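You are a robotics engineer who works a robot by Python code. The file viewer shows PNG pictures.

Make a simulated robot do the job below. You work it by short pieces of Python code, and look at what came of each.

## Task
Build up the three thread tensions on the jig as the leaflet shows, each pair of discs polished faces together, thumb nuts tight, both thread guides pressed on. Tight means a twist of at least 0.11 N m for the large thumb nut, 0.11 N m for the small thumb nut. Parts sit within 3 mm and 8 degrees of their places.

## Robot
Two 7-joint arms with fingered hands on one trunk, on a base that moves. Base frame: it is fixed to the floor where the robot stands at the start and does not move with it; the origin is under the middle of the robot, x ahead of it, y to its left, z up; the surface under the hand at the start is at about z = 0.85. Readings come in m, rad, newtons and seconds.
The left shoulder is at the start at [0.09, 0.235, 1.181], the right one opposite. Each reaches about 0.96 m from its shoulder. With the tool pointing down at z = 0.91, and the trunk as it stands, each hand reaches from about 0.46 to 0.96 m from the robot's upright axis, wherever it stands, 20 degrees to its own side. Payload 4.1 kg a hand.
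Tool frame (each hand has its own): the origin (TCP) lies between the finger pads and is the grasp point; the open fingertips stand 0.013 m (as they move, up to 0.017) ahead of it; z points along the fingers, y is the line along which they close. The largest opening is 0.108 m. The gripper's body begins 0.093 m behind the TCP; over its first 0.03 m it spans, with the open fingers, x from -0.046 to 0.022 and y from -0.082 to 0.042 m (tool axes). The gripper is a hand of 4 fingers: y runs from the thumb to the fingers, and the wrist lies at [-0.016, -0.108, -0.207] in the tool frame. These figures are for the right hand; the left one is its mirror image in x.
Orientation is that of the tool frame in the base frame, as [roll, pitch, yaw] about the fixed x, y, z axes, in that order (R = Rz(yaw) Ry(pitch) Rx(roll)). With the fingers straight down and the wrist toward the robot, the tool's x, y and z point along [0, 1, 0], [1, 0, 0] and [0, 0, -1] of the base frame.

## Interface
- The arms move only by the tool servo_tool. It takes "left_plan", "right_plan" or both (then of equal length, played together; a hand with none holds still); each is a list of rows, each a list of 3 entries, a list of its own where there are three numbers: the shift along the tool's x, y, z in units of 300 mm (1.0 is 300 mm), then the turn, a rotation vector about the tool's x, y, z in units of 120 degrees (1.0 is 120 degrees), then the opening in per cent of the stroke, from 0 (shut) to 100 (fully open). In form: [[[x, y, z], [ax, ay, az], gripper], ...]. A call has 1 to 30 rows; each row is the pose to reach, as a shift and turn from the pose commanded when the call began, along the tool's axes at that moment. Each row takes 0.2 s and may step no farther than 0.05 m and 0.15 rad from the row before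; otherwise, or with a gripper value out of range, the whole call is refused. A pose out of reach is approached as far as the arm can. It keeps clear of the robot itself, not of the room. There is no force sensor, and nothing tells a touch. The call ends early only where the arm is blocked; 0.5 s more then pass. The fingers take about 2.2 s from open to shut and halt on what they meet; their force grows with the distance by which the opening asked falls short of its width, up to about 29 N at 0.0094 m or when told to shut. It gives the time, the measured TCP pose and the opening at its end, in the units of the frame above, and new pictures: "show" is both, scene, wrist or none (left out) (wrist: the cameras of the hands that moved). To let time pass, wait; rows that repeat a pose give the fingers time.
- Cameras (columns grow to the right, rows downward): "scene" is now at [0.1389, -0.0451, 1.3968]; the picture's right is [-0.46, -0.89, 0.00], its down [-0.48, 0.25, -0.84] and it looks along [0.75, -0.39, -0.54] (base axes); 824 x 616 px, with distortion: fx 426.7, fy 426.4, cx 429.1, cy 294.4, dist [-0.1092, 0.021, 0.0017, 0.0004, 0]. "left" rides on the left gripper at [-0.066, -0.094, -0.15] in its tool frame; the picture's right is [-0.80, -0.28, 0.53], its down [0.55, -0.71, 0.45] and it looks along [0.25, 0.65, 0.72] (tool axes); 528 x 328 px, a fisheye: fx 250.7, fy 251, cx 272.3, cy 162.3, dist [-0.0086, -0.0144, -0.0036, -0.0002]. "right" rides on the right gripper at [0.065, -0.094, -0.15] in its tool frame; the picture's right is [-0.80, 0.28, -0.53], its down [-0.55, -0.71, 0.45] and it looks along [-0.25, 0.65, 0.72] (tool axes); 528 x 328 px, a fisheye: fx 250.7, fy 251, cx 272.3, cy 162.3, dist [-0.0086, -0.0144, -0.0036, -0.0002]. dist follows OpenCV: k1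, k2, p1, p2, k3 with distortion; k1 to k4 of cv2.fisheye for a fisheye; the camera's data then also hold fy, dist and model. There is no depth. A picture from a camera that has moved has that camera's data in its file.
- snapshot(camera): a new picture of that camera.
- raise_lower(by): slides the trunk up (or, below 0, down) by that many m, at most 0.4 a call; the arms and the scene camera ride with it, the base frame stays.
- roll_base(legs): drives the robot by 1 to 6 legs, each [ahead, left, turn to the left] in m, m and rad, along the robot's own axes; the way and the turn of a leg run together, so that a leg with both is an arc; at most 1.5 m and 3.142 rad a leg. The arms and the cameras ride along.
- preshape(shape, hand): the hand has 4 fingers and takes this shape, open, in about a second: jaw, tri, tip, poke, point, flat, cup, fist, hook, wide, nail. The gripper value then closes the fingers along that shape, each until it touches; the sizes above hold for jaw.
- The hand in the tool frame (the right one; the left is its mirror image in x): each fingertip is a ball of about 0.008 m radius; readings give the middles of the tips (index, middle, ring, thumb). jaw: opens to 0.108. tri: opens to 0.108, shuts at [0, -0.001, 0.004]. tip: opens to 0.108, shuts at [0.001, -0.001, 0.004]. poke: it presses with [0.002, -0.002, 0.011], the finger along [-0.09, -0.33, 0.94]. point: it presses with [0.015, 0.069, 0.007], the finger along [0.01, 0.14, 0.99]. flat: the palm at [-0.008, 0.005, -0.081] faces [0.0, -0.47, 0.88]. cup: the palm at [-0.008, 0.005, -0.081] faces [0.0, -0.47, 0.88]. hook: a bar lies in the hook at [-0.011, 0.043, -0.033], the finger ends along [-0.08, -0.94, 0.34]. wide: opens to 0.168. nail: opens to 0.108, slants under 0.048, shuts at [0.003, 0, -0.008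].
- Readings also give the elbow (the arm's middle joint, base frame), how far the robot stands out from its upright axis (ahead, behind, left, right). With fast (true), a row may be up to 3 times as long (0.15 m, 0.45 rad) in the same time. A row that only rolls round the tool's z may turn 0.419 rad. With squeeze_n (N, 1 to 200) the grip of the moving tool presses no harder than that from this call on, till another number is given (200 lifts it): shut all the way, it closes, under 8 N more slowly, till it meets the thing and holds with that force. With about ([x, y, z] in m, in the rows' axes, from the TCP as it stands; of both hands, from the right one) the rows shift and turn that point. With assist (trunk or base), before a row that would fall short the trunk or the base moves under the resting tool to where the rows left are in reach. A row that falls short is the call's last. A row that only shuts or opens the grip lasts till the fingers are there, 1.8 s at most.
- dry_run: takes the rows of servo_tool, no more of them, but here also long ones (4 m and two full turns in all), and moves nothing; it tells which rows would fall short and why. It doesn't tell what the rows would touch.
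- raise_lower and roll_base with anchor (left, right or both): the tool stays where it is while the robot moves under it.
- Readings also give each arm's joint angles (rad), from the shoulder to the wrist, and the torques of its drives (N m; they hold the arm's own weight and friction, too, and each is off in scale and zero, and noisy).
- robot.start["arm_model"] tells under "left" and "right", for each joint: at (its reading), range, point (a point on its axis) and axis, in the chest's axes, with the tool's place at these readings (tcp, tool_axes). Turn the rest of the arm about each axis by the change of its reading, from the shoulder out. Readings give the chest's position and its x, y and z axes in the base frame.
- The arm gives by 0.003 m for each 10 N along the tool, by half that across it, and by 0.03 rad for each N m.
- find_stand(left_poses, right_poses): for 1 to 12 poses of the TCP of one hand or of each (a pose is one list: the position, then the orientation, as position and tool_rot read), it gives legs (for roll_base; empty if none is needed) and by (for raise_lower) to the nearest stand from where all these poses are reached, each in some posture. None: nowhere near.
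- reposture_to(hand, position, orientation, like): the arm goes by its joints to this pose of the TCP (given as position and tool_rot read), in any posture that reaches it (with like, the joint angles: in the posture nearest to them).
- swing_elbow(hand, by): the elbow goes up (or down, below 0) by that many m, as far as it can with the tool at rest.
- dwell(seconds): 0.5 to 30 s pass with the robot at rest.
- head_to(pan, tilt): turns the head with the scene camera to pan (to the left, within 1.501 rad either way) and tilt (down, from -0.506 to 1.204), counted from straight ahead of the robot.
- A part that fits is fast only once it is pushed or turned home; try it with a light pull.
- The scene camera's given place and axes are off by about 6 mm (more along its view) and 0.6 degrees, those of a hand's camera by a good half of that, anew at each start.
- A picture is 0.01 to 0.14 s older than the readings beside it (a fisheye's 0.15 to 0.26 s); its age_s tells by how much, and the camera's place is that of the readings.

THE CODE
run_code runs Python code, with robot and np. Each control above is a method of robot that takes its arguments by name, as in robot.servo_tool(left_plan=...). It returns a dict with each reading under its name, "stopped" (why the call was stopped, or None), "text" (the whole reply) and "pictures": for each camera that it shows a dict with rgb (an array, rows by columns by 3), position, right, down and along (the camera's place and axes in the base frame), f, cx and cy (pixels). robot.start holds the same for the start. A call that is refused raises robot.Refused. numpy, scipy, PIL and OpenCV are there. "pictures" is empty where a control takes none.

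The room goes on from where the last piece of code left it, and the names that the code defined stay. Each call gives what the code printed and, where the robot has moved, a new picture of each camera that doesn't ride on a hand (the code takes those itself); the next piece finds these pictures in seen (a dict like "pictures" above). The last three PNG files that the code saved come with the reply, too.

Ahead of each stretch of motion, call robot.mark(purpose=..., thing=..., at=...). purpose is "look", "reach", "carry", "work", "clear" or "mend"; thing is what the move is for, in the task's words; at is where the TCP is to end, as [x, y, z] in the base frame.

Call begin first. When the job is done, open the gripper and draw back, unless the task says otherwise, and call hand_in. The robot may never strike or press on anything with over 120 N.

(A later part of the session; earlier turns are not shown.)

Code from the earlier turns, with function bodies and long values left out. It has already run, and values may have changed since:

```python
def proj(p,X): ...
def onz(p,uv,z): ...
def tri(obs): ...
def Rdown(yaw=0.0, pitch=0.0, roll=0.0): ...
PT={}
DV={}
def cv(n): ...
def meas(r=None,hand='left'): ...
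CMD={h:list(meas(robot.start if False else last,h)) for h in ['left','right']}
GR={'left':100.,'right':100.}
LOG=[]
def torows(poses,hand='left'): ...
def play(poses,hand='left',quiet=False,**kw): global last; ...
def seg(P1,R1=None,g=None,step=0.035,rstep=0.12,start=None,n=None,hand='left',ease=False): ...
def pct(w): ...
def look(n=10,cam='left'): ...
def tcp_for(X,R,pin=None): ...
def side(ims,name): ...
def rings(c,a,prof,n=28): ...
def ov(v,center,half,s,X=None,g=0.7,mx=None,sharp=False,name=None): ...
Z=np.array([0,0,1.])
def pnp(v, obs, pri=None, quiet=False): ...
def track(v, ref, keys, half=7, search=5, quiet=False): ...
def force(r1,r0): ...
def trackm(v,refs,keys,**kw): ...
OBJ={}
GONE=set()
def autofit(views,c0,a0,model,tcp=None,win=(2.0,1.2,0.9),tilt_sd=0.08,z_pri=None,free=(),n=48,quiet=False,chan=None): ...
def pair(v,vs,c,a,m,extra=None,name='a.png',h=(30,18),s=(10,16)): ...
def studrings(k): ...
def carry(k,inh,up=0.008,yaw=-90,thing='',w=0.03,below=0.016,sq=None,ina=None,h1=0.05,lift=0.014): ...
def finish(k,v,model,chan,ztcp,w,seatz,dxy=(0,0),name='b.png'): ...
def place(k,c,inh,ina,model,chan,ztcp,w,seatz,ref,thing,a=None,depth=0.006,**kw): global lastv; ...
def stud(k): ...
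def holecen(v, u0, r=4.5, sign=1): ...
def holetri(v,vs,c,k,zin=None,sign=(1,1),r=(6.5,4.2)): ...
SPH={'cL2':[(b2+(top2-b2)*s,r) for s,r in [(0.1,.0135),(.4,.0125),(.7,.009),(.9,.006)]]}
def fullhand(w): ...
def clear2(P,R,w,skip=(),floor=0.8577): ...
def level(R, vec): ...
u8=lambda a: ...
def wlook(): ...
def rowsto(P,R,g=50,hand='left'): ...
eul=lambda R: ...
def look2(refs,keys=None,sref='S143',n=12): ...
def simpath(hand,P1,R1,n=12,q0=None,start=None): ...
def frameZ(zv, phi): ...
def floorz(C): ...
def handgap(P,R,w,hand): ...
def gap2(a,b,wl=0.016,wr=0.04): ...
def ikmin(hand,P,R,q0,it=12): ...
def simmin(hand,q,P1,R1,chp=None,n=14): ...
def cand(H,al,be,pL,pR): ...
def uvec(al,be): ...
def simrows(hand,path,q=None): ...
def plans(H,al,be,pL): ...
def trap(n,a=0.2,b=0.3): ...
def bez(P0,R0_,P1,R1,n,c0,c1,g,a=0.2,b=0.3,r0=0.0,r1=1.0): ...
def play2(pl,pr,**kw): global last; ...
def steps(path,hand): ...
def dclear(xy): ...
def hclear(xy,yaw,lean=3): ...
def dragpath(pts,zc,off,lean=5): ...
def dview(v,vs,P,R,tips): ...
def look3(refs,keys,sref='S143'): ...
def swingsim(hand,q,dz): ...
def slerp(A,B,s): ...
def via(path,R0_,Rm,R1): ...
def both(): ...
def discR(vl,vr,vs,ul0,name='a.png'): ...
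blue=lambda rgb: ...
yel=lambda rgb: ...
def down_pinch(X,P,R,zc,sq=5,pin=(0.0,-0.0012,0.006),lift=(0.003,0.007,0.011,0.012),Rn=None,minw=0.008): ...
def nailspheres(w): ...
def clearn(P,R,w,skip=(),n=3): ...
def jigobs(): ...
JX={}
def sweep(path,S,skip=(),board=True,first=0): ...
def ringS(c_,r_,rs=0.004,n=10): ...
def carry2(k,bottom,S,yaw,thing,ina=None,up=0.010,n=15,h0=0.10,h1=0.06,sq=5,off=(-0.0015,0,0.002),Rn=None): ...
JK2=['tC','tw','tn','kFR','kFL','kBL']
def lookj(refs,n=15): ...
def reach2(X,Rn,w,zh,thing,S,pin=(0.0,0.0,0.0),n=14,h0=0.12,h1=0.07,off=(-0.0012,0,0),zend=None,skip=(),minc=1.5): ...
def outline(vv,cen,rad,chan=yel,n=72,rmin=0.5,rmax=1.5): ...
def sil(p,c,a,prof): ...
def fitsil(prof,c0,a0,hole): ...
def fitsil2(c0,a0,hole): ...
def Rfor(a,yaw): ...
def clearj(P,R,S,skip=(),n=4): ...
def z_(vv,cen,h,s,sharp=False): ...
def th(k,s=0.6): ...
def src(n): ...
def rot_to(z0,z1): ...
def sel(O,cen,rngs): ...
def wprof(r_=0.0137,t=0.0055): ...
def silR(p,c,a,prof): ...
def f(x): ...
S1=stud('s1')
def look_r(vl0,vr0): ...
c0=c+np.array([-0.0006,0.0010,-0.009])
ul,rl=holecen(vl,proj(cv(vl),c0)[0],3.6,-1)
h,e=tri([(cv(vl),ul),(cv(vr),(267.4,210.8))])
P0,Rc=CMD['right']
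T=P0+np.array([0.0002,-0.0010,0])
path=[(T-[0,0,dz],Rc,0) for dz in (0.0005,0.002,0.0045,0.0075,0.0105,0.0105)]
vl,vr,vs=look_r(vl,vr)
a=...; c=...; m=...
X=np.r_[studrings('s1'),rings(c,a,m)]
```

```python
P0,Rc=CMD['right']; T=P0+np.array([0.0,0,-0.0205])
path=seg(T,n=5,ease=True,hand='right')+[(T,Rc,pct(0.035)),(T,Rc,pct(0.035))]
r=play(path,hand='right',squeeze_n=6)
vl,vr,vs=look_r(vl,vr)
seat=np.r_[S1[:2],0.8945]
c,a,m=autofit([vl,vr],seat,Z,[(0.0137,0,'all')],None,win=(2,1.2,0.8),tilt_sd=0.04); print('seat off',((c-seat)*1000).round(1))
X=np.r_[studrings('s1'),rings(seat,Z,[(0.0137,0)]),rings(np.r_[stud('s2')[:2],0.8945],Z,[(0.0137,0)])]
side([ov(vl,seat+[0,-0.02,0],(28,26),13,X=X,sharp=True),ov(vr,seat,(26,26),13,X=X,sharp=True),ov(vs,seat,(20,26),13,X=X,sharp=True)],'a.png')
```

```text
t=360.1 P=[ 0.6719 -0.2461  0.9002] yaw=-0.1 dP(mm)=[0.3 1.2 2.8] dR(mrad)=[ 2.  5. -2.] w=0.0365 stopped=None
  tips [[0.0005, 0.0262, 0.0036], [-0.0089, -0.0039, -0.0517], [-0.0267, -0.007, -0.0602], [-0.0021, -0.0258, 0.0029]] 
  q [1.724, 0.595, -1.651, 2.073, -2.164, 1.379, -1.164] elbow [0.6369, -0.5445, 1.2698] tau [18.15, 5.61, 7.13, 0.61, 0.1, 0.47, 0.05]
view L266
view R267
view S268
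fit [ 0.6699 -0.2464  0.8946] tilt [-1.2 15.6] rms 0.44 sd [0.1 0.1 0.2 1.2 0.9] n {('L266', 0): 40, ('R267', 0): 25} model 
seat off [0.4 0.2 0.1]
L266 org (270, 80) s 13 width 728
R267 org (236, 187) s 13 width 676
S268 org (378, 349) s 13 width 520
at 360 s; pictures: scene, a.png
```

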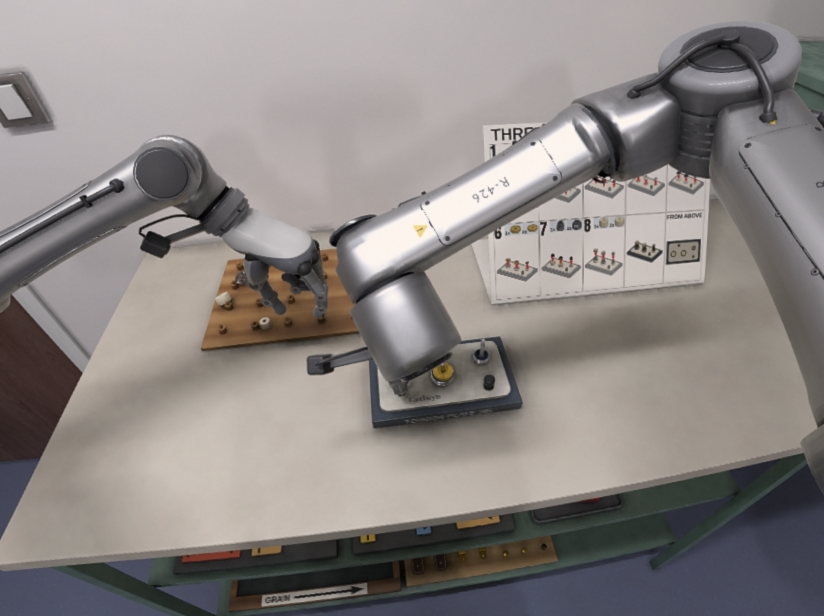

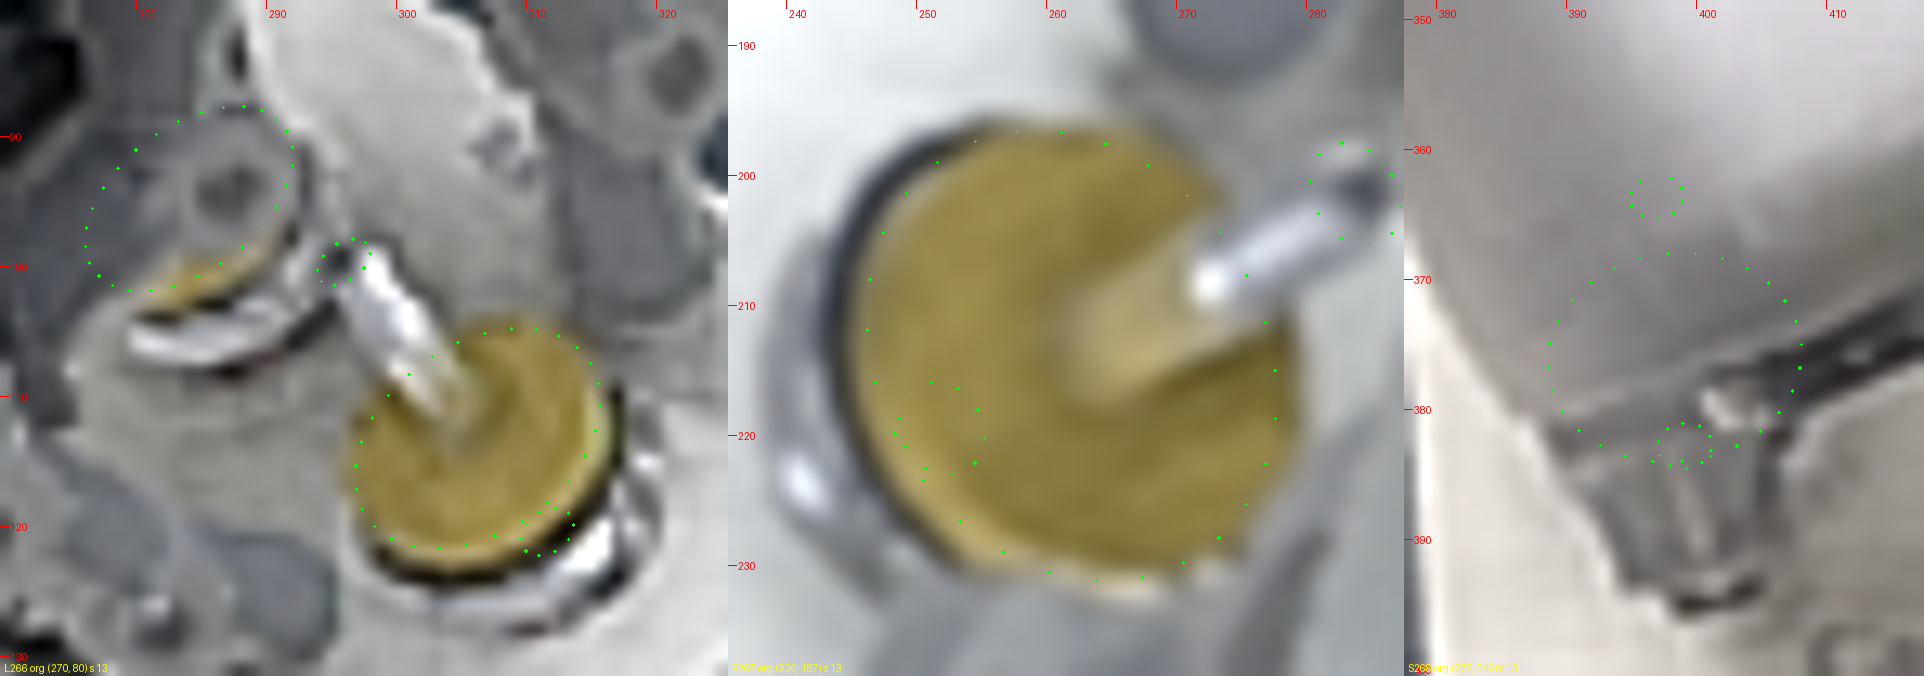

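```python
JX['w1']=(stud('s1')[:2],0.0138,0.895)
for i,(h,Pc,Rc_,g,r_) in enumerate(LOG):
    if 109<i<126 and h=='left':
        t=np.array(r_['left_fingertips']); print(i,r_['time_s'],Pc.round(4),'meas',np.array(r_['left_position']).round(4) if 'left_position' in r_ else meas(r_,'left')[0],'g',round(g,1),'w',r_['left_grip_width'],(t[[0,3]]*1000).round(1).tolist(),round((t[0,1]-t[3,1])*1000,1))
print({k:np.round(v_,4).tolist() for k,v_ in PT.items()})
print({k:(np.round(o[0],4).tolist(),o[1],o[2]) for k,o in OBJ.items()},SPH,GONE)
```

```text
110 290.6 [ 0.9123 -0.1337  0.876 ] meas [ 0.9108 -0.1328  0.8759] g 30.6 w 0.0331 [[-0.3, 24.3, -7.3], [0.6, -24.9, -8.7]] 49.2
111 292.4 [ 0.9121 -0.1344  0.8568] meas [ 0.911  -0.1344  0.8602] g 0 w 0.0228 [[-2.6, 18.5, -7.7], [0.3, -20.0, -9.7]] 38.5
112 293.8 [ 0.9121 -0.1344  0.8748] meas [ 0.91   -0.1341  0.874 ] g 0 w 0.0209 [[-2.3, 18.4, -7.0], [0.2, -19.1, -9.2]] 37.5
113 299.0 [ 0.6735 -0.3096  0.9326] meas [ 0.671  -0.3101  0.9318] g 0 w 0.0192 [[-2.3, 18.4, -7.0], [0.2, -19.1, -9.2]] 37.5
114 300.9 [ 0.673  -0.3103  0.9147] meas [ 0.6716 -0.3105  0.9146] g 0 w 0.0189 [[-1.5, 17.2, -7.7], [0.1, -18.8, -8.0]] 36.0
115 303.4 [ 0.6725 -0.3103  0.8932] meas [ 0.671  -0.3094  0.8935] g 31.5 w 0.0352 [[-0.1, 25.2, -7.9], [-0.7, -25.7, -10.6]] 50.9
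116 306.6 [ 0.8504 -0.1865  0.876 ] meas [ 0.8489 -0.1865  0.8749] g 31.5 w 0.0342 [[-0.1, 25.2, -7.9], [0.8, -25.1, -8.9]] 50.3
117 308.3 [ 0.8498 -0.1822  0.8568] meas [ 0.8475 -0.1823  0.8582] g 0 w 0.0222 [[-1.9, 20.0, -9.0], [-0.6, -18.7, -9.2]] 38.7
118 309.8 [ 0.8498 -0.1822  0.8748] meas [ 0.8475 -0.1833  0.8754] g 0 w 0.0166 [[-3.3, 16.5, -8.4], [-1.1, -14.4, -8.4]] 30.9
119 313.3 [ 0.853  -0.1808  0.853 ] meas [ 0.8535 -0.1828  0.8573] g 0 w 0.0252 [[-2.0, 20.2, -9.5], [-1.0, -17.7, -10.8]] 37.9
120 315.0 [ 0.853  -0.1808  0.875 ] meas [ 0.8511 -0.1794  0.8757] g 0 w 0.0187 [[-2.1, 18.0, -7.5], [-1.0, -17.8, -9.3]] 35.8
121 318.4 [ 0.6733 -0.2463  0.9365] meas [ 0.6725 -0.247   0.9372] g 0 w 0.0177 [[-2.1, 18.0, -7.5], [-0.9, -17.2, -8.5]] 35.2
122 320.3 [ 0.674  -0.2443  0.9169] meas [ 0.6733 -0.2446  0.9185] g 0 w 0.0002 [[-2.8, 7.0, -7.3], [-2.1, -5.6, -9.0]] 12.6
123 323.2 [ 0.6525 -0.2654  0.9475] meas [ 0.6515 -0.2662  0.948 ] g 0 w 0.0002 [[-2.8, 7.0, -7.3], [-2.6, -4.7, -9.9]] 11.7
124 326.7 [ 0.6516 -0.2664  0.9113] meas [ 0.6495 -0.2666  0.9113] g 30.6 w 0.0333 [[-0.2, 24.2, 3.6], [1.5, -25.0, 3.1]] 49.2
125 328.6 [ 0.6528 -0.2647  0.8889] meas [ 0.6507 -0.2652  0.8903] g 0 w 0.0169 [[-0.5, 17.5, 5.5], [0.9, -22.8, 4.1]] 40.3
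{'cBL': [1.0163, 0.087, 0.8596], 'cBR': [1.0288, -0.2029, 0.8587], 'cFL': [0.784, 0.0781, 0.8582], 'cFR': [0.7946, -0.2116, 0.8579], 'dL1': [0.8764, -0.0067, 0.8731], 'dL2': [0.8223, -0.0647, 0.8728], 'dS': [0.824, -0.1209, 0.873], 'g1': [0.8639, -0.1081, 0.8746], 'g2': [0.8387, -0.1494, 0.8758], 'jBL': [0.7371, -0.2019, 0.87], 'jBR': [0.745, -0.4105, 0.8707], 'jFL': [0.6136, -0.2075, 0.8713], 'jFR': [0.6218, -0.4143, 0.8712], 'nL1': [0.917, -0.0763, 0.8739], 'nS': [0.8212, -0.0272, 0.8735], 'p1b': [0.7146, -0.2761, 0.878], 'p2b': [0.6497, -0.3718, 0.8778], 's1b': [0.6693, -0.2462, 0.8776], 's2b': [0.6714, -0.3082, 0.8779], 's3b': [0.6975, -0.37, 0.8783], 'wL1': [0.9111, -0.1355, 0.865], 'wL2': [0.8492, -0.1865, 0.8654], 'wS': [0.9548, -0.1508, 0.8653], 'p1t': [0.7148, -0.2763, 0.8877], 'p2t': [0.6497, -0.3714, 0.8881], 's1t': [0.6693, -0.2465, 0.922], 's2t': [0.6715, -0.3085, 0.9225], 's3t': [0.6973, -0.3692, 0.9219], 'fL1': [0.9321, -0.0049, 0.8722], 'fL2': [0.9928, -0.1149, 0.8717], 'fS': [0.8182, 0.0471, 0.8726], 'uL1': [0.986, 0.053, 0.8735], 'uL2': [0.9906, -0.059, 0.8728], 'uS': [0.994, -0.171, 0.8731], 'tC': [0.6392, -0.262, 0.8785], 'tw': [0.6411, -0.2794, 0.8782], 'tn': [0.6406, -0.2962, 0.8782], 'kFR': [0.6364, -0.3984, 0.8769], 'kFL': [0.63, -0.2243, 0.8771], 'kBL': [0.7184, -0.2174, 0.8783], '_': [0.8183, 0.0474, 0.871]}
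{'peg00': ([0.8189, 0.0476], 0.0065, 0.868), 'pin00': ([0.8189, 0.0476], 0.0025, 0.875), 'peg01': ([0.8207, -0.0085], 0.0065, 0.868), 'pin01': ([0.8207, -0.0085], 0.0025, 0.875), 'peg02': ([0.8226, -0.0646], 0.0065, 0.868), 'pin02': ([0.8226, -0.0646], 0.0025, 0.875), 'peg03': ([0.8244, -0.1207], 0.0065, 0.868), 'pin03': ([0.8244, -0.1207], 0.0025, 0.875), 'peg04': ([0.8262, -0.1769], 0.0065, 0.868), 'pin04': ([0.8262, -0.1769], 0.0025, 0.875), 'peg10': ([0.8742, 0.0492], 0.0065, 0.868), 'pin10': ([0.8742, 0.0492], 0.0025, 0.875), 'peg11': ([0.876, -0.0069], 0.0065, 0.868), 'pin11': ([0.876, -0.0069], 0.0025, 0.875), 'peg12': ([0.8779, -0.063], 0.0065, 0.868), 'pin12': ([0.8779, -0.063], 0.0025, 0.875), 'peg13': ([0.8797, -0.1191], 0.0065, 0.868), 'pin13': ([0.8797, -0.1191], 0.0025, 0.875), 'peg14': ([0.8815, -0.1753], 0.0065, 0.868), 'pin14': ([0.8815, -0.1753], 0.0025, 0.875), 'peg20': ([0.9295, 0.0508], 0.0065, 0.868), 'pin20': ([0.9295, 0.0508], 0.0025, 0.875), 'peg21': ([0.9313, -0.0053], 0.0065, 0.868), 'pin21': ([0.9313, -0.0053], 0.0025, 0.875), 'peg22': ([0.9332, -0.0614], 0.0065, 0.868), 'pin22': ([0.9332, -0.0614], 0.0025, 0.875), 'peg23': ([0.935, -0.1175], 0.0065, 0.868), 'pin23': ([0.935, -0.1175], 0.0025, 0.875), 'peg24': ([0.9368, -0.1737], 0.0065, 0.868), 'pin24': ([0.9368, -0.1737], 0.0025, 0.875), 'peg30': ([0.9848, 0.0524], 0.0065, 0.868), 'pin30': ([0.9848, 0.0524], 0.0025, 0.875), 'peg31': ([0.9867, -0.0037], 0.0065, 0.868), 'pin31': ([0.9867, -0.0037], 0.0025, 0.875), 'peg32': ([0.9885, -0.0598], 0.0065, 0.868), 'pin32': ([0.9885, -0.0598], 0.0025, 0.875), 'peg33': ([0.9903, -0.1159], 0.0065, 0.868), 'pin33': ([0.9903, -0.1159], 0.0025, 0.875), 'peg34': ([0.9921, -0.1721], 0.0065, 0.868), 'pin34': ([0.9921, -0.1721], 0.0025, 0.875), 'wS': ([0.9547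, -0.1508], 0.01, 0.865), 'nL1': ([0.917, -0.0763], 0.013, 0.875), 'nS': ([0.8212, -0.0272], 0.01, 0.874), 'cL1': ([0.942, 0.04], 0.014, 0.882), 'cS': ([0.8928, -0.1932], 0.0087, 0.879), 'nL2': ([0.89, 0.06], 0.015, 0.884)} {'cL2': [(array([ 0.9395, -0.188 ,  0.8686]), 0.0135), (array([ 0.9393, -0.1903,  0.8728]), 0.0125), (array([ 0.9392, -0.1925,  0.8769]), 0.009), (array([ 0.9391, -0.194 ,  0.8797]), 0.006)]} {'uL1', 'dL1', 'dS', 'fL2', 'dL2', 'uL2', 'fL1', 'wL2', 'wL1', 'uS', 'fS'}
at 360 s; pictures: none, as the robot has not moved
```

```python
WS=np.array([0.9546,-0.1506,0.8653]); pinN=np.array([-0.0018,-0.0003,0.0])
for yaw in (10,0,-10,-20,-60,-70,-75,-80,-85,-90):
    R_=Rdown(yaw); T=np.r_[tcp_for(WS,R_,pinN)[:2],0.8585]
    path=seg(T+[0,0,0.03],R_,n=14)+[(T,R_,0)]; res=simrows('left',path)
    print(yaw,clearn(T,R_,0.027,skip=('wS',)),clearn(T,R_,0.012,skip=('wS',),n=2),np.round(res[1:5],3))
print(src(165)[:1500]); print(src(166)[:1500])
```

```text
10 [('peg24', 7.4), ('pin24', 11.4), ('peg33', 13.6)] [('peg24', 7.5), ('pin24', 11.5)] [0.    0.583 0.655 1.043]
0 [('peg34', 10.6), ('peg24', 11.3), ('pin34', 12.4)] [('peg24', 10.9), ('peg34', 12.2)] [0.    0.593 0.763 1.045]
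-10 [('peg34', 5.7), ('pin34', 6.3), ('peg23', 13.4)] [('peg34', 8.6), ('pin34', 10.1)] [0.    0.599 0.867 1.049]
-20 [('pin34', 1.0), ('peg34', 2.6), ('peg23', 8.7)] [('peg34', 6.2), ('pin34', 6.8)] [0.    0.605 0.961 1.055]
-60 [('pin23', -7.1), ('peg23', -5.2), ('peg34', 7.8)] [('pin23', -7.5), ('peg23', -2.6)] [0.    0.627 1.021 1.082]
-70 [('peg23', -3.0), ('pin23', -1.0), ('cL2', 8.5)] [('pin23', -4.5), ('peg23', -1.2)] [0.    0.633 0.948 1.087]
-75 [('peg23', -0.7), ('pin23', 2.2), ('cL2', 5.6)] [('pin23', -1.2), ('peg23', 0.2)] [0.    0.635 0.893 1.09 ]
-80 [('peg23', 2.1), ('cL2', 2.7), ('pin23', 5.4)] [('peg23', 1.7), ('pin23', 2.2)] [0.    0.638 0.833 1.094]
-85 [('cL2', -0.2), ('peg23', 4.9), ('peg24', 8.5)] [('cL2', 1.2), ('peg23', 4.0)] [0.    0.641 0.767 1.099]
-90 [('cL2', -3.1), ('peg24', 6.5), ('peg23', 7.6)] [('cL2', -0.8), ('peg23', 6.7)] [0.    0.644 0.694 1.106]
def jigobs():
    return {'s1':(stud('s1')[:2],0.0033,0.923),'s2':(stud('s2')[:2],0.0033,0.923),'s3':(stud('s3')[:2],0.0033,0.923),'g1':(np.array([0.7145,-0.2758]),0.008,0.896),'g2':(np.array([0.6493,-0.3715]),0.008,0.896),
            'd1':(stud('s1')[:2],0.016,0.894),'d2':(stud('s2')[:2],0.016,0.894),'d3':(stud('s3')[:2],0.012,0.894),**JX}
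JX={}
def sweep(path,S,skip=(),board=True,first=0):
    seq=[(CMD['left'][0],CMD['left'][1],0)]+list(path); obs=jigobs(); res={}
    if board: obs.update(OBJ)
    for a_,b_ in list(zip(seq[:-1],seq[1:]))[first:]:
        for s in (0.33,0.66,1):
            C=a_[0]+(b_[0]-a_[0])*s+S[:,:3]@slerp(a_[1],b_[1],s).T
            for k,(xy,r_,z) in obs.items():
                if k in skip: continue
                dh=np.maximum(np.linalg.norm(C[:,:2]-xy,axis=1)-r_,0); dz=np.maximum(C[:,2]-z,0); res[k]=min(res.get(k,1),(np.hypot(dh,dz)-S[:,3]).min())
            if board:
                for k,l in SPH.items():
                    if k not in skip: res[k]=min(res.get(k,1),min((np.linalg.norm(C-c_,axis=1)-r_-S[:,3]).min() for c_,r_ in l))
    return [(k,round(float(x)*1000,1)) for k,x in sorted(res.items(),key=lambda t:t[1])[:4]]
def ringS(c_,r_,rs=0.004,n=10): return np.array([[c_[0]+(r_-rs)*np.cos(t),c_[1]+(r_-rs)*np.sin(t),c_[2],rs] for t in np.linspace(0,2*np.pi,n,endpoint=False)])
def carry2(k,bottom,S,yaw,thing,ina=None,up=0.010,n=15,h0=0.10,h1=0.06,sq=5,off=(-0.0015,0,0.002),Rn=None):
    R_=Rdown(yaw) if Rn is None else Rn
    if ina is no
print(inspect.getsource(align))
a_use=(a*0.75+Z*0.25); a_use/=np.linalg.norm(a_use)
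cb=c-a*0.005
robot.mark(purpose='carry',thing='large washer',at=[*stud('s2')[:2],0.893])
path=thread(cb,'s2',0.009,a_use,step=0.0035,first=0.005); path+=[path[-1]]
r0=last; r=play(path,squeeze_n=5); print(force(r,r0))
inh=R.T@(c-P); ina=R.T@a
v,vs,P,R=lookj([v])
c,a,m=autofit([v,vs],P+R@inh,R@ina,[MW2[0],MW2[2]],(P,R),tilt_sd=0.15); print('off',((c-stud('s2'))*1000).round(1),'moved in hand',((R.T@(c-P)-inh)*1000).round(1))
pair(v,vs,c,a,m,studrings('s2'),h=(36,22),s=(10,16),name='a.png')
at 360 s; pictures: none, as the robot has not moved
```

```python
Rw=Rdown(-2); TW=np.r_[tcp_for(WS,Rw,pinN)[:2]+[0.0012,0],0.874]
P0,R0_=CMD['right']
pr=[(P0+[0,0,dz],R0_,GR['right']) for dz in (0.005,0.016,0.032,0.05)]
pr+=bez(pr[-1][0],R0_,[0.67,-0.62,1.07],R0_,14,np.array([0,0,0.06]),np.array([0,0.05,0]),GR['right'],a=0.05); pr+=[pr[-1]]
P0l,R0l=CMD['left']
pl=bez(P0l,R0l,TW,Rw,18,np.array([0.05,0.0,0.0]),np.array([0,0,0.08]),pct(0.028),a=0.15,b=0.35,r0=0.0,r1=0.93); pl+=[pl[-1]]
print(steps(pl,'left'),steps(pr,'right'),np.round(simrows('left',pl)[1:5],2),np.round(simrows('right',pr)[1:5],2),simrows('right',pr)[5])
g2=[round(gap2(a_,b_,0.07,0.035)*1000) for a_,b_ in zip(pl,pr)]; print(g2, sweep(pl,nailspheres(0.028),first=8))
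d=robot.dry_run(left_plan=torows(pl),right_plan=torows(pr,'right'))['text']; print(d[:60])
```

```text
(0.018, 0.136) (0.035, 0.0) [0.   0.59 0.78 1.06] [0.   0.23 0.38 1.27] [ 0.3069 -0.8455  1.3135]
[72, 80, 93, 110, 134, 168, 192, 212, 231, 251, 273, 296, 321, 348, 374, 394, 406, 410, 410] [('wS', 13.6), ('peg24', 16.7), ('pin24', 17.1), ('pin34', 17.5)]
every row is in reach
left fingertips at the last pose, as n
at 360 s; pictures: scene
```

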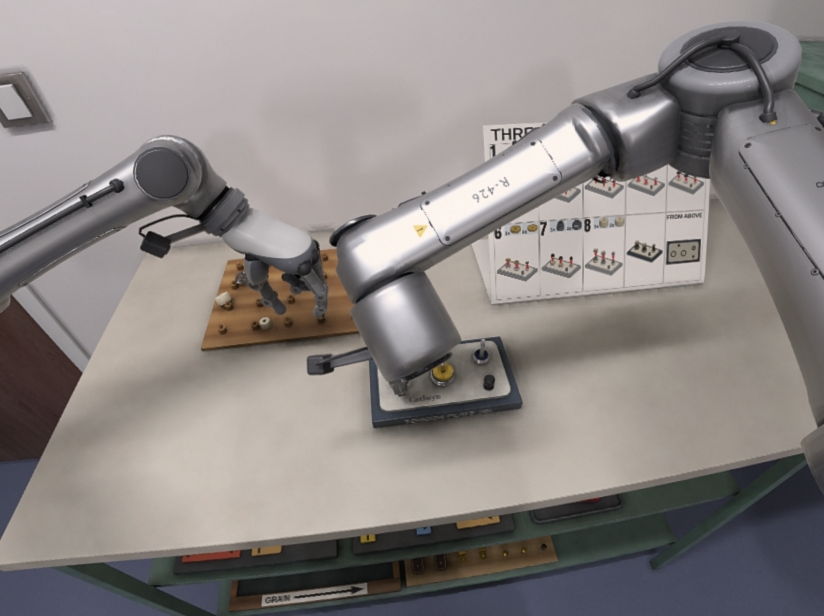

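```python
robot.mark(purpose='reach',thing='small brass washer',at=[*TW[:2],0.858])
r=robot.preshape(shape='nail',hand='left'); last=r; GR['left']=100
r=play2(pl,pr,squeeze_n=4)
v,vs,P,R,tips=look2(['L199','L203','L142','L144','L217','L219'],keys=['wS','nL1','nS','cBR'])
MS=[(0.0095,0,'far'),(0.0034,0,'all',('left',))]
c,a,m=autofit([v],WS,Z,MS,(P,R),tilt_sd=0.01,z_pri=(0.8653,0.0002),free=[(0,0),(1,0)])
pair(v,vs,c,a,m,h=(50,20),s=(8,16),name='a.png')
```

```text
t=365.8 P=[ 0.9551 -0.1468  0.874 ] yaw=-2.2 dP(mm)=[-1.1  2.   0. ] dR(mrad)=[-5. -1. -3.] w=0.0284 stopped=None
  tips [[-0.0013, 0.0223, -0.0078], [0.0097, -0.0049, -0.0509], [0.0269, -0.0076, -0.0603], [-0.0004, -0.0222, -0.0084]] 
  q [1.098, 0.609, -1.093, 1.508, 0.672, -1.239, 1.105] elbow [0.6043, 0.1192, 1.0585] tau [16.94, 4.85, 9.75, 2.83, -1.16, 0.47, 0.13]
t=365.8 P=[ 0.6683 -0.6197  1.0693] yaw=-0.1 dP(mm)=[-1.7  0.3 -0.7] dR(mrad)=[ 4.  5. -2.] w=0.036 stopped=None
  tips [[-0.0004, 0.0251, 0.004], [-0.0089, -0.0039, -0.0517], [-0.0274, -0.0082, -0.0602], [-0.0021, -0.0258, 0.0029]] 
  q [1.73, 1.862, -1.585, 2.152, -1.658, 1.005, -2.405] elbow [0.2996, -0.8432, 1.3136] tau [8.7, -0.93, 7.96, -2.79, 0.55, -0.28, 0.01]
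view L269
L269 dv [-0.4 -1.   0.1 -0.2  0.   0. ] res {'wS': [0.0, -0.0], 'nL1': [-0.0, 0.0]}
view S270
tcp [ 0.9553 -0.1489  0.8752] [-0.8 -0.1  1.2] tips [[0.9775492429707643, -0.15105250613484672, 0.883027401893026], [0.9331151190522216, -0.14845296082259493, 0.8835479744250891]]
fit [ 0.9551 -0.1504  0.8653] tilt [-0.2 -0.1] rms 0.2 sd [0.2 0.1 0.2 0.6 0.6] n {('L269', 0): 17, ('L269', 1): 13} model [[9.8, 0.0], [3.3, 0.0]]
L269 org (235, 160) s 8 width 800
S270 org (320, 247) s 16 width 640
at 366 s; pictures: scene, a.png
```

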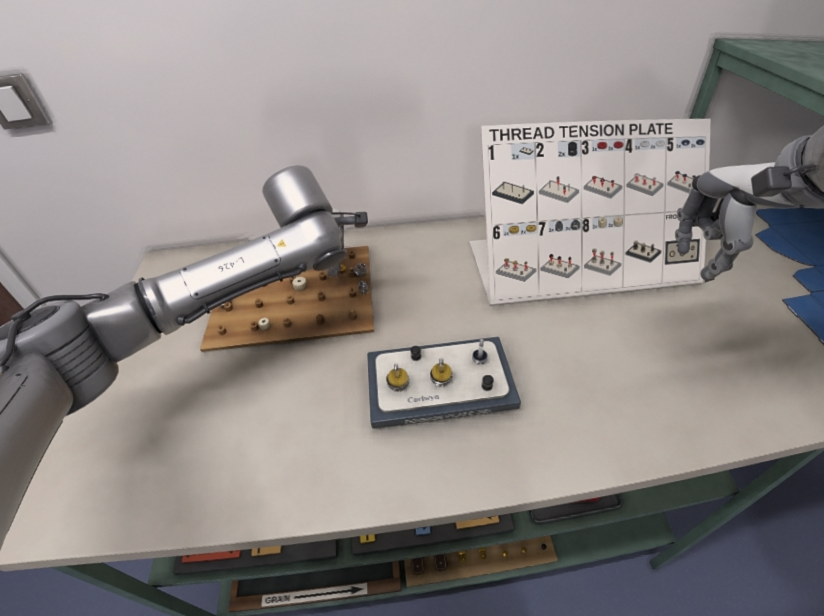

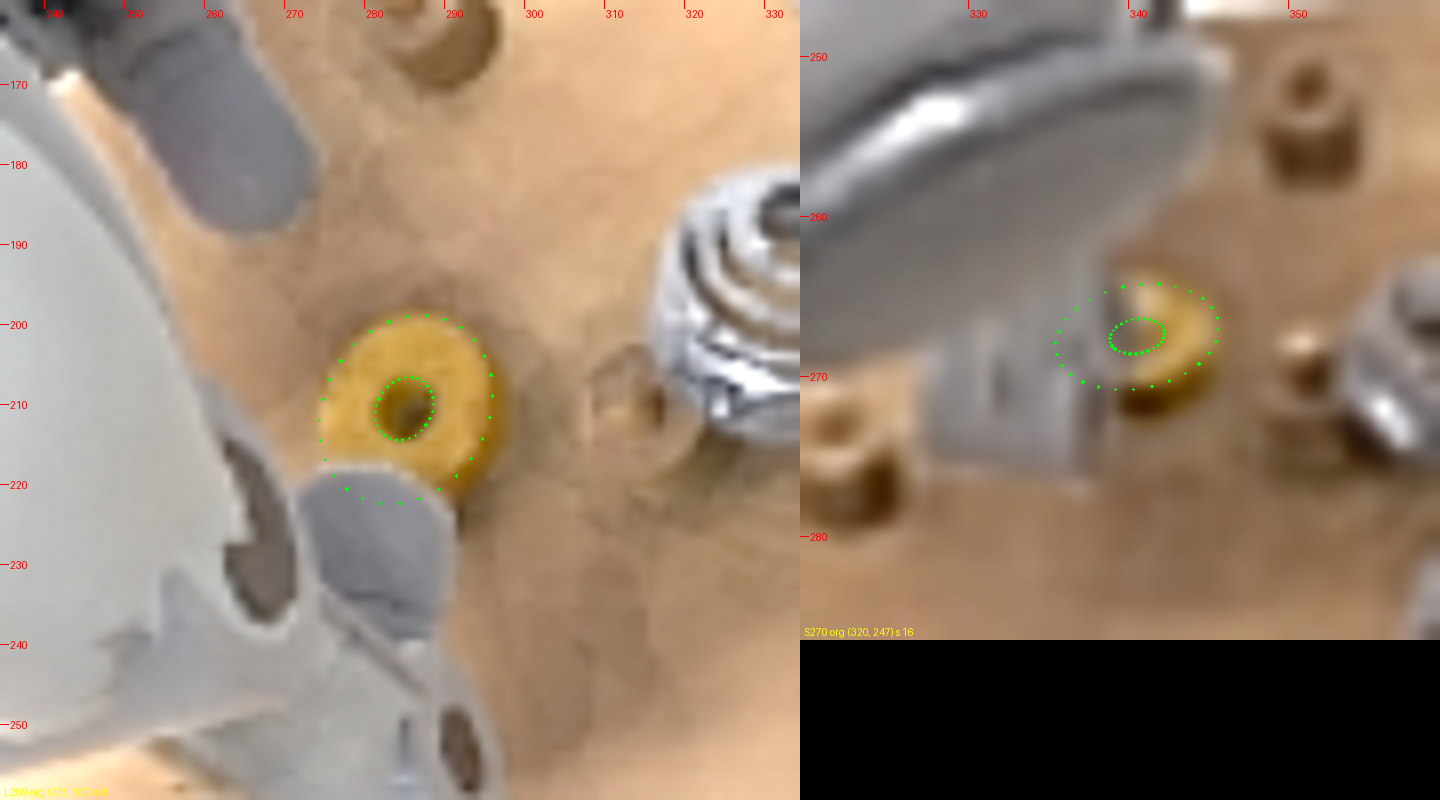

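```python
Rc=CMD['left'][1]; g=GR['left']
T=tcp_for(c,R,pinN)-(P-CMD['left'][0]); T[2]=0.8572; print(T,CMD['left'][0])
path=seg(T,Rc,n=4,ease=True); r0=last
r=play(path+[(T,Rc,g)],squeeze_n=4); print(force(r,r0))
v,vs,P,R,tips=look2([v],keys=['wS','nL1'])
MS=[(0.0098,0,'far'),(0.0033,0,'all',('left',))]
c,a,m=autofit([v],c,Z,MS,(P,R),tilt_sd=0.01,z_pri=(0.8653,0.0002))
print('in hand',(R.T@(c-P)*1000).round(1))
pair(v,vs,c,a,m,tips,h=(40,20),s=(10,16),name='a.png')
```

```text
[ 0.9563 -0.1485  0.8572] [ 0.9562 -0.1488  0.874 ]
t=367.0 P=[ 0.9554 -0.1487  0.8589] yaw=-2.2 dP(mm)=[-0.9 -0.2  1.7] dR(mrad)=[-5. -3. -3.] w=0.0289 stopped=None
  tips [[-0.0024, 0.0223, -0.0074], [0.0097, -0.0049, -0.0509], [0.0269, -0.0076, -0.0603], [-0.0004, -0.0222, -0.0084]] 
  q [1.077, 0.595, -1.101, 1.491, 0.648, -1.218, 1.11] elbow [0.6004, 0.1133, 1.0521] tau [15.93, 3.52, 8.45, 1.94, -0.83, 0.35, 0.17]
[ 0.8 -0.5 -3. ]
view L271
L271 dv [-0.8  0.3 -0.4 -0.2 -0.   0.4] res {'wS': [-0.1, -0.1], 'nL1': [0.1, 0.1]}
view S272
tcp [ 0.9553 -0.1485  0.8597] [-1.   0.   2.5] tips [[0.9774884535187605, -0.1516657961006378, 0.8671704384629612], [0.9330921742902764, -0.14800085401394292, 0.8680584644578778]]
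fit [ 0.955  -0.1502  0.8653] tilt [-0.8 -0.2] rms 0.37 sd [0.2 0.1 0.2 1.  0.6] n {('L271', 0): 21, ('L271', 1): 13} model 
in hand [-1.8 -0.2 -5.6]
L271 org (235, 164) s 10 width 800
S272 org (320, 247) s 16 width 640
at 367 s; pictures: scene, a.png
```

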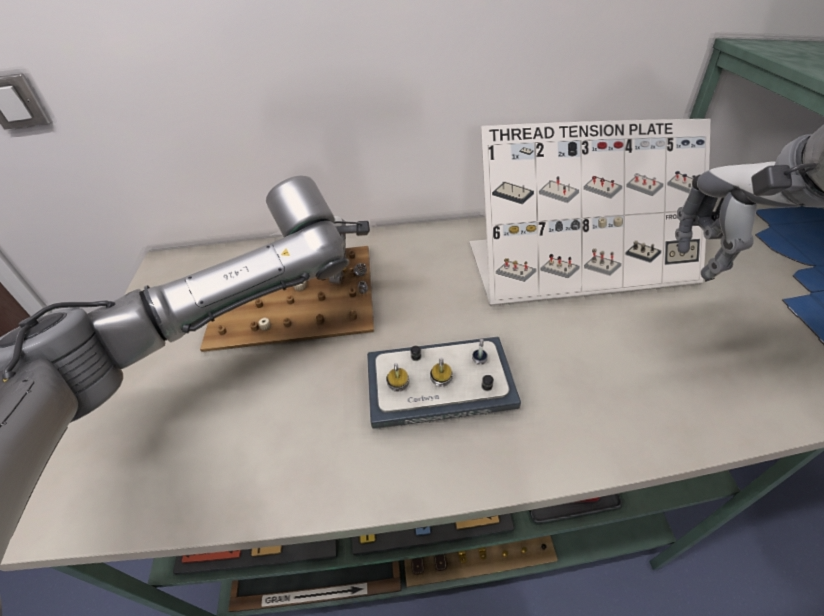

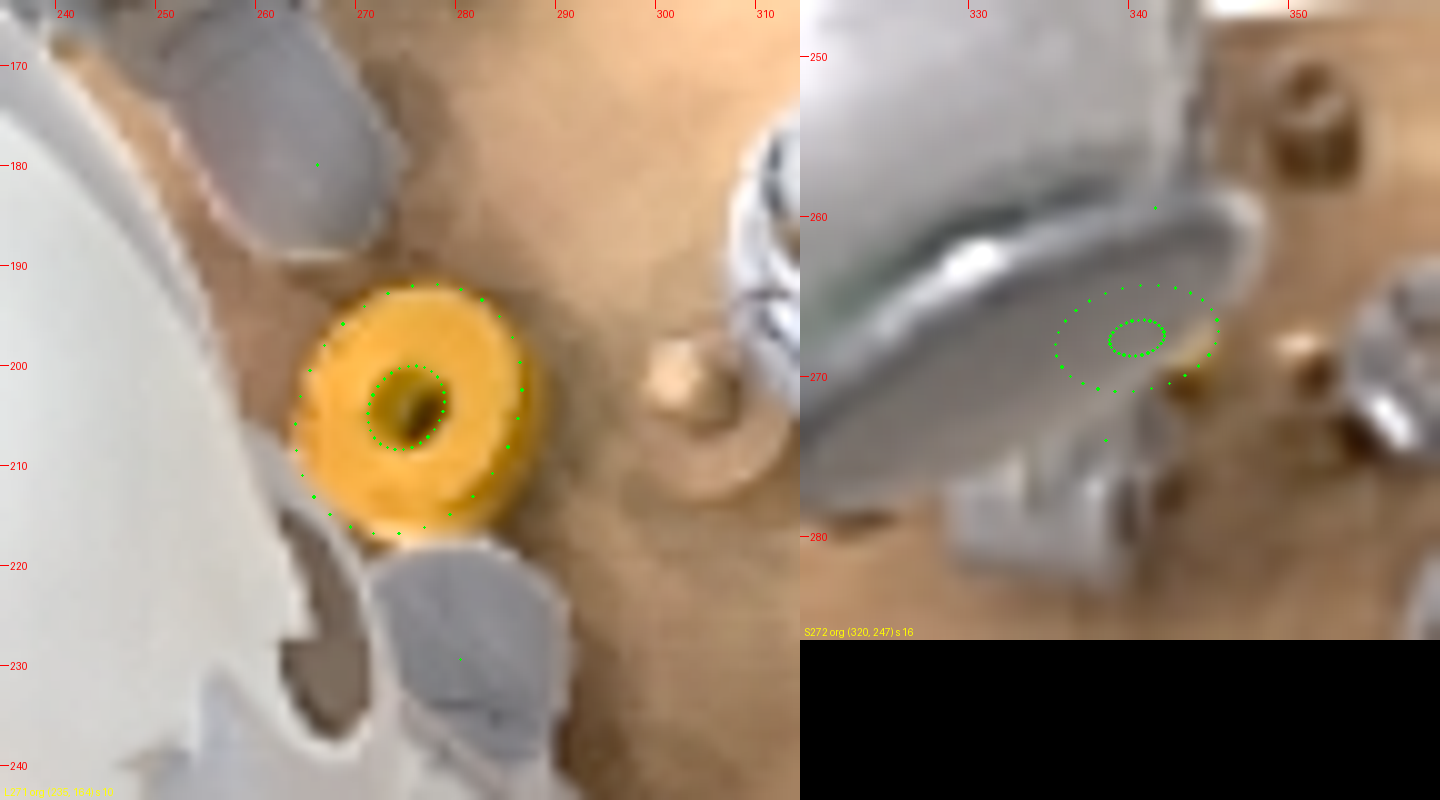

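```python
T=CMD['left'][0]
r=play([(T,Rc,0),(T,Rc,0)],squeeze_n=4)
if r['left_grip_width']>0.009:
    r=play([(T+[0,0,dz],Rc,0) for dz in (0.003,0.008,0.016,0.022)],squeeze_n=4)
v0=v; P1,R1=P,R; inh0=R.T@(c-P)
v,vs,P,R,tips=look2([v],keys=['nL1','nS','cBR'])
MS2=[(0.0098,0,'all'),(0.0033,0,'all',('left',)),(0.0098,-0.0046,'near')]
c,a,m=autofit([v],P+R@inh0,Z,MS2,(P,R),tilt_sd=0.2,z_pri=((P+R@inh0)[2],0.0005))
print('in hand',(R.T@(c-P)*1000).round(1),R.T@a)
pair(v,vs,c,a,m,tips,h=(40,20),s=(10,16),name='a.png')
```

```text
t=367.9 P=[ 0.9551 -0.149   0.8607] yaw=-2.0 dP(mm)=[-1.2 -0.5  3.5] dR(mrad)=[-6. -3. -1.] w=0.0112 stopped=None
  tips [[-0.0017, 0.0158, -0.0067], [0.0099, -0.0042, -0.052], [0.0269, -0.0076, -0.0603], [-0.0014, -0.0141, -0.0082]] 
  q [1.077, 0.595, -1.1, 1.491, 0.646, -1.216, 1.11] elbow [0.6004, 0.1133, 1.0521] tau [15.29, 3.73, 7.39, 1.98, -0.45, -0.2, 0.12]
t=369.2 P=[ 0.954  -0.1474  0.8799] yaw=-2.1 dP(mm)=[-2.3  1.1  0.7] dR(mrad)=[-5.  2. -2.] w=0.0113 stopped=None
  tips [[-0.0022, 0.0142, -0.0079], [0.01, -0.0034, -0.0581], [0.0269, -0.0059, -0.0654], [-0.0011, -0.0116, -0.0088]] 
  q [1.112, 0.618, -1.101, 1.52, 0.684, -1.244, 1.114] elbow [0.608, 0.1201, 1.0623] tau [17.64, 4.11, 10.54, 2.17, -1.03, 0.46, 0.2]
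view L273
L273 dv [-0.3 -0.8 -1.1 -0.6 -0.3  0.7] res {'nL1': [0.2, 0.1], 'cBR': [-0.1, -0.1]}
view S274
tcp [ 0.955  -0.1478  0.8803] [-1.3  0.7  1.1] tips [[0.9690694461435435, -0.15047136097610309, 0.8882273048190661], [0.9433278268306966, -0.14838880348415512, 0.8890591638487074]]
fit [ 0.9558 -0.1508  0.8859] tilt [22.  -6.5] rms 0.31 sd [0.4 0.3 0.5 3.  2.2] n {('L273', 0): 13, ('L273', 1): 6, ('L273', 2): 5} model 
in hand [-3.   0.9 -5.6] [-0.0948  0.3778 -0.921 ]
L273 org (235, 162) s 10 width 800
S274 org (319, 238) s 16 width 640
at 369 s; pictures: scene, a.png
```

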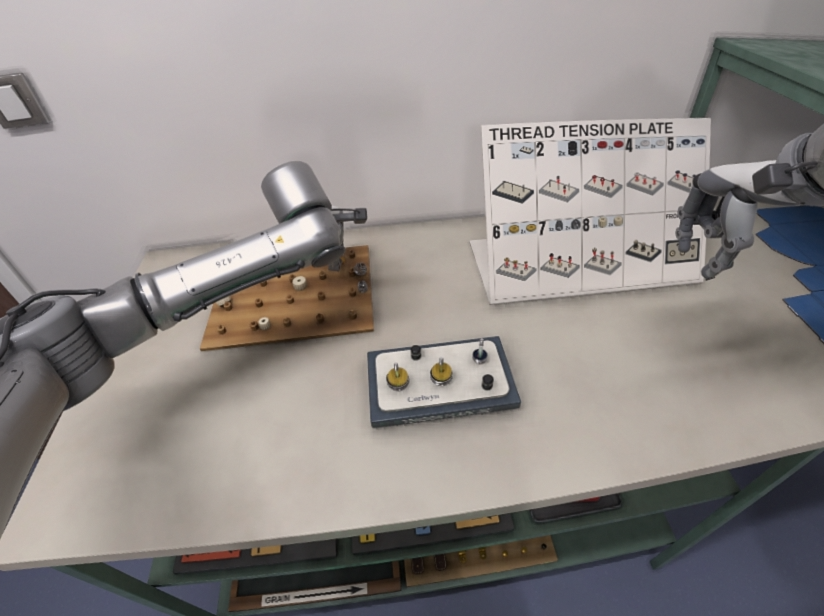

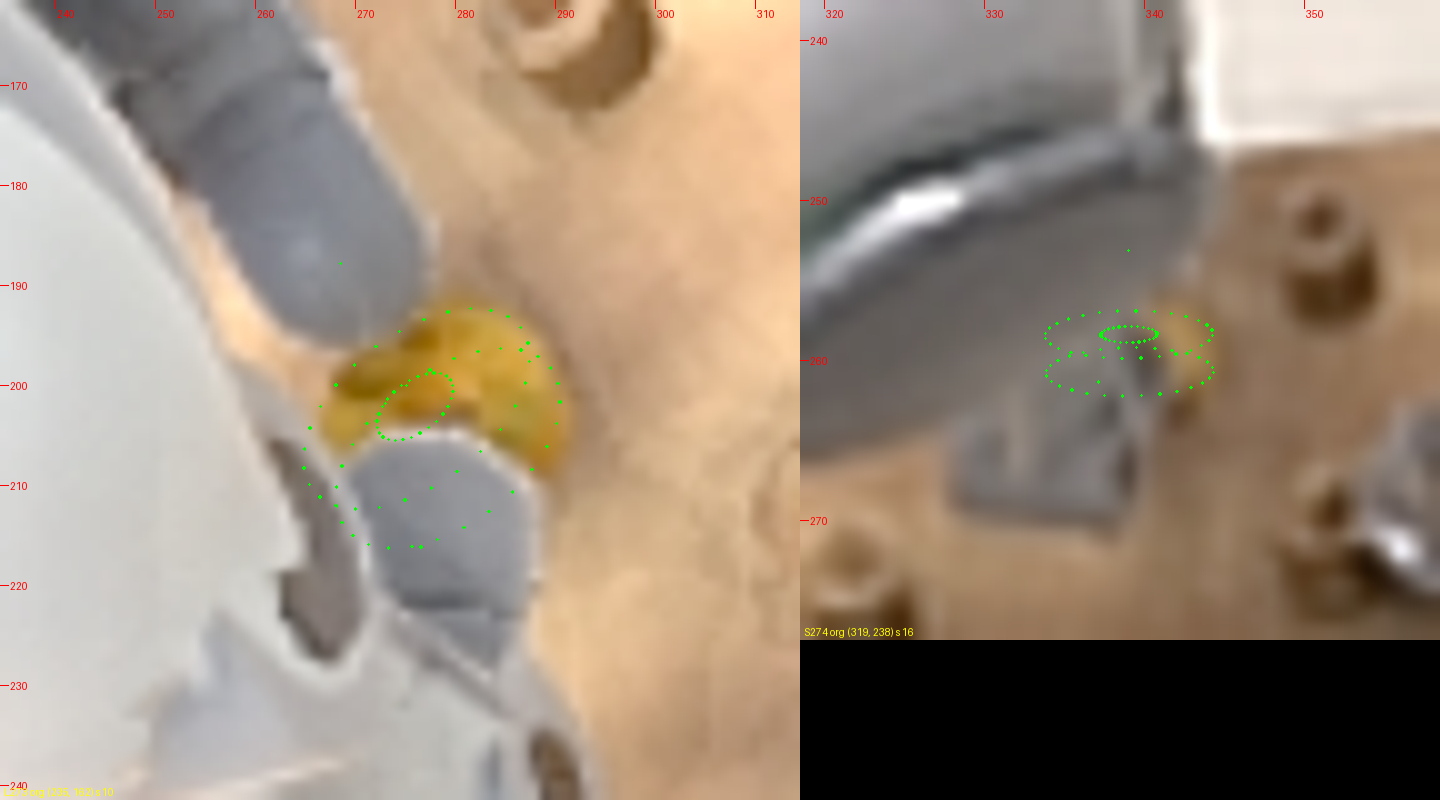

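```python
vb=look(30); DV[vb]=DV[v].copy(); vsb=look(20,'scene'); DV[vsb]=DV[vs].copy()
side([ov(vb,(279,203),24,18,g=0.9),ov(vsb,(341,261),14,24,sharp=True)],'a.png'); print(last['time_s'])
```

```text
view L275
view S276
L275 org (255, 179) s 18 width 864
S276 org (327, 247) s 24 width 672
369.2
at 369 s; pictures: a.png
```

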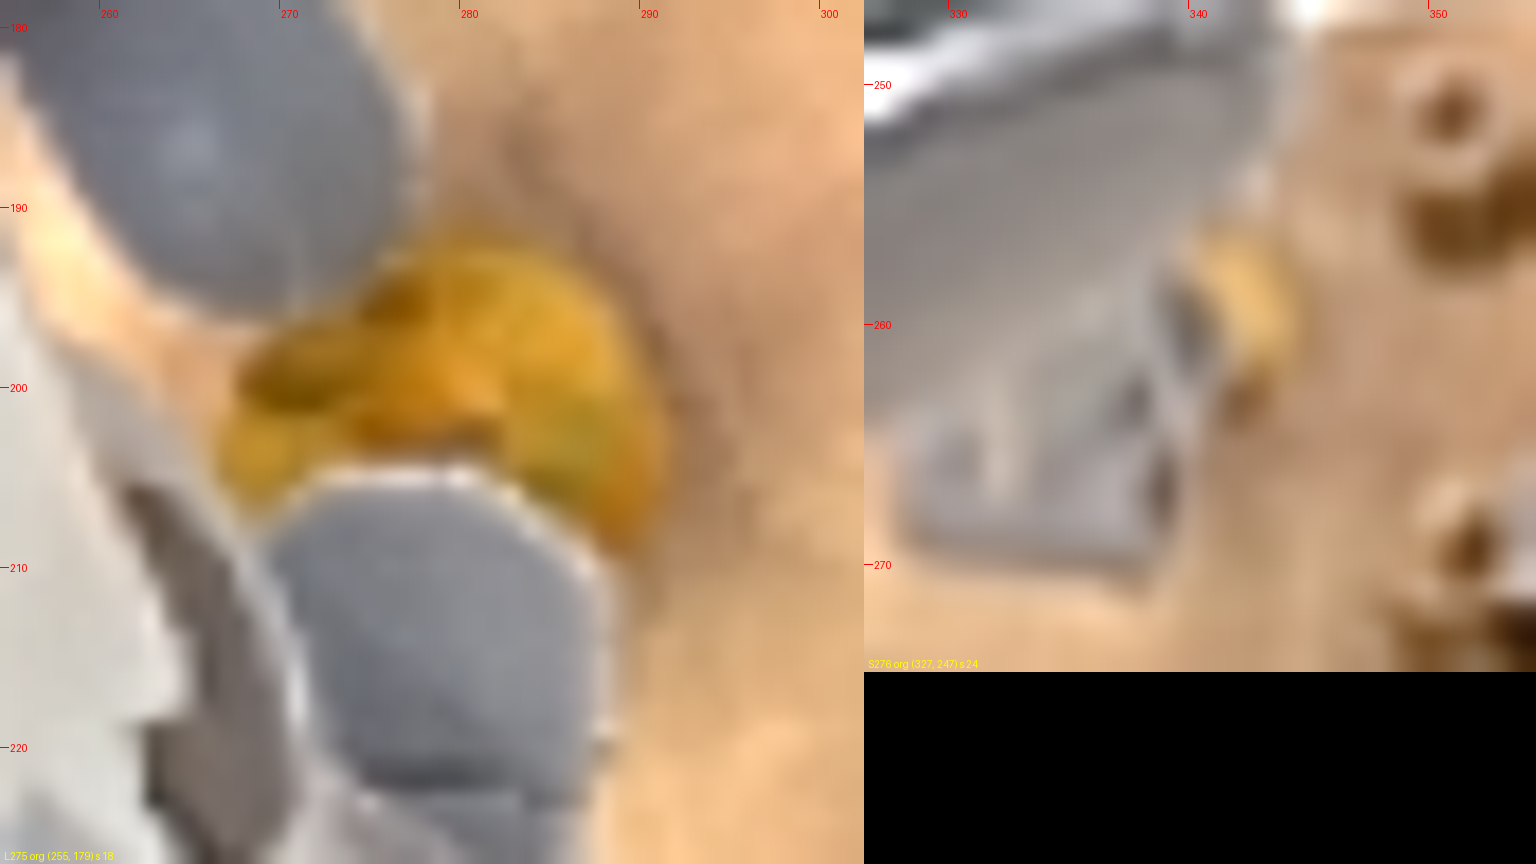

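```python
ztop=P[2]+0.0034
c0=onz(cv(vb),np.array([278.0,203.4]),ztop)[0]; print(R.T@(c0-P))
c,a,m=autofit([vb],c0,Z,[(0.0098,0,'all'),(0.0098,-0.0046,'near')],(P,R),win=(1.2,0.9),tilt_sd=0.06,z_pri=(ztop,0.0005))
print('in hand',(R.T@(c-P)*1000).round(1),R.T@a)
pair(vb,vsb,c,a,m+[(0.0033,0)],tips,h=(24,14),s=(18,24),name='a.png')
```

```text
[-0.0033  0.0005 -0.0034]
fit [ 0.9552 -0.1509  0.8836] tilt [ 3.5 -9.3] rms 0.27 sd [0.4 0.2 0.5 2.2 2. ] n {('L275', 0): 13, ('L275', 1): 4} model 
in hand [-3.2  0.4 -3.3] [-0.1627  0.0688 -0.9843]
L275 org (253, 179) s 18 width 864
S276 org (325, 245) s 24 width 672
at 369 s; pictures: a.png
```

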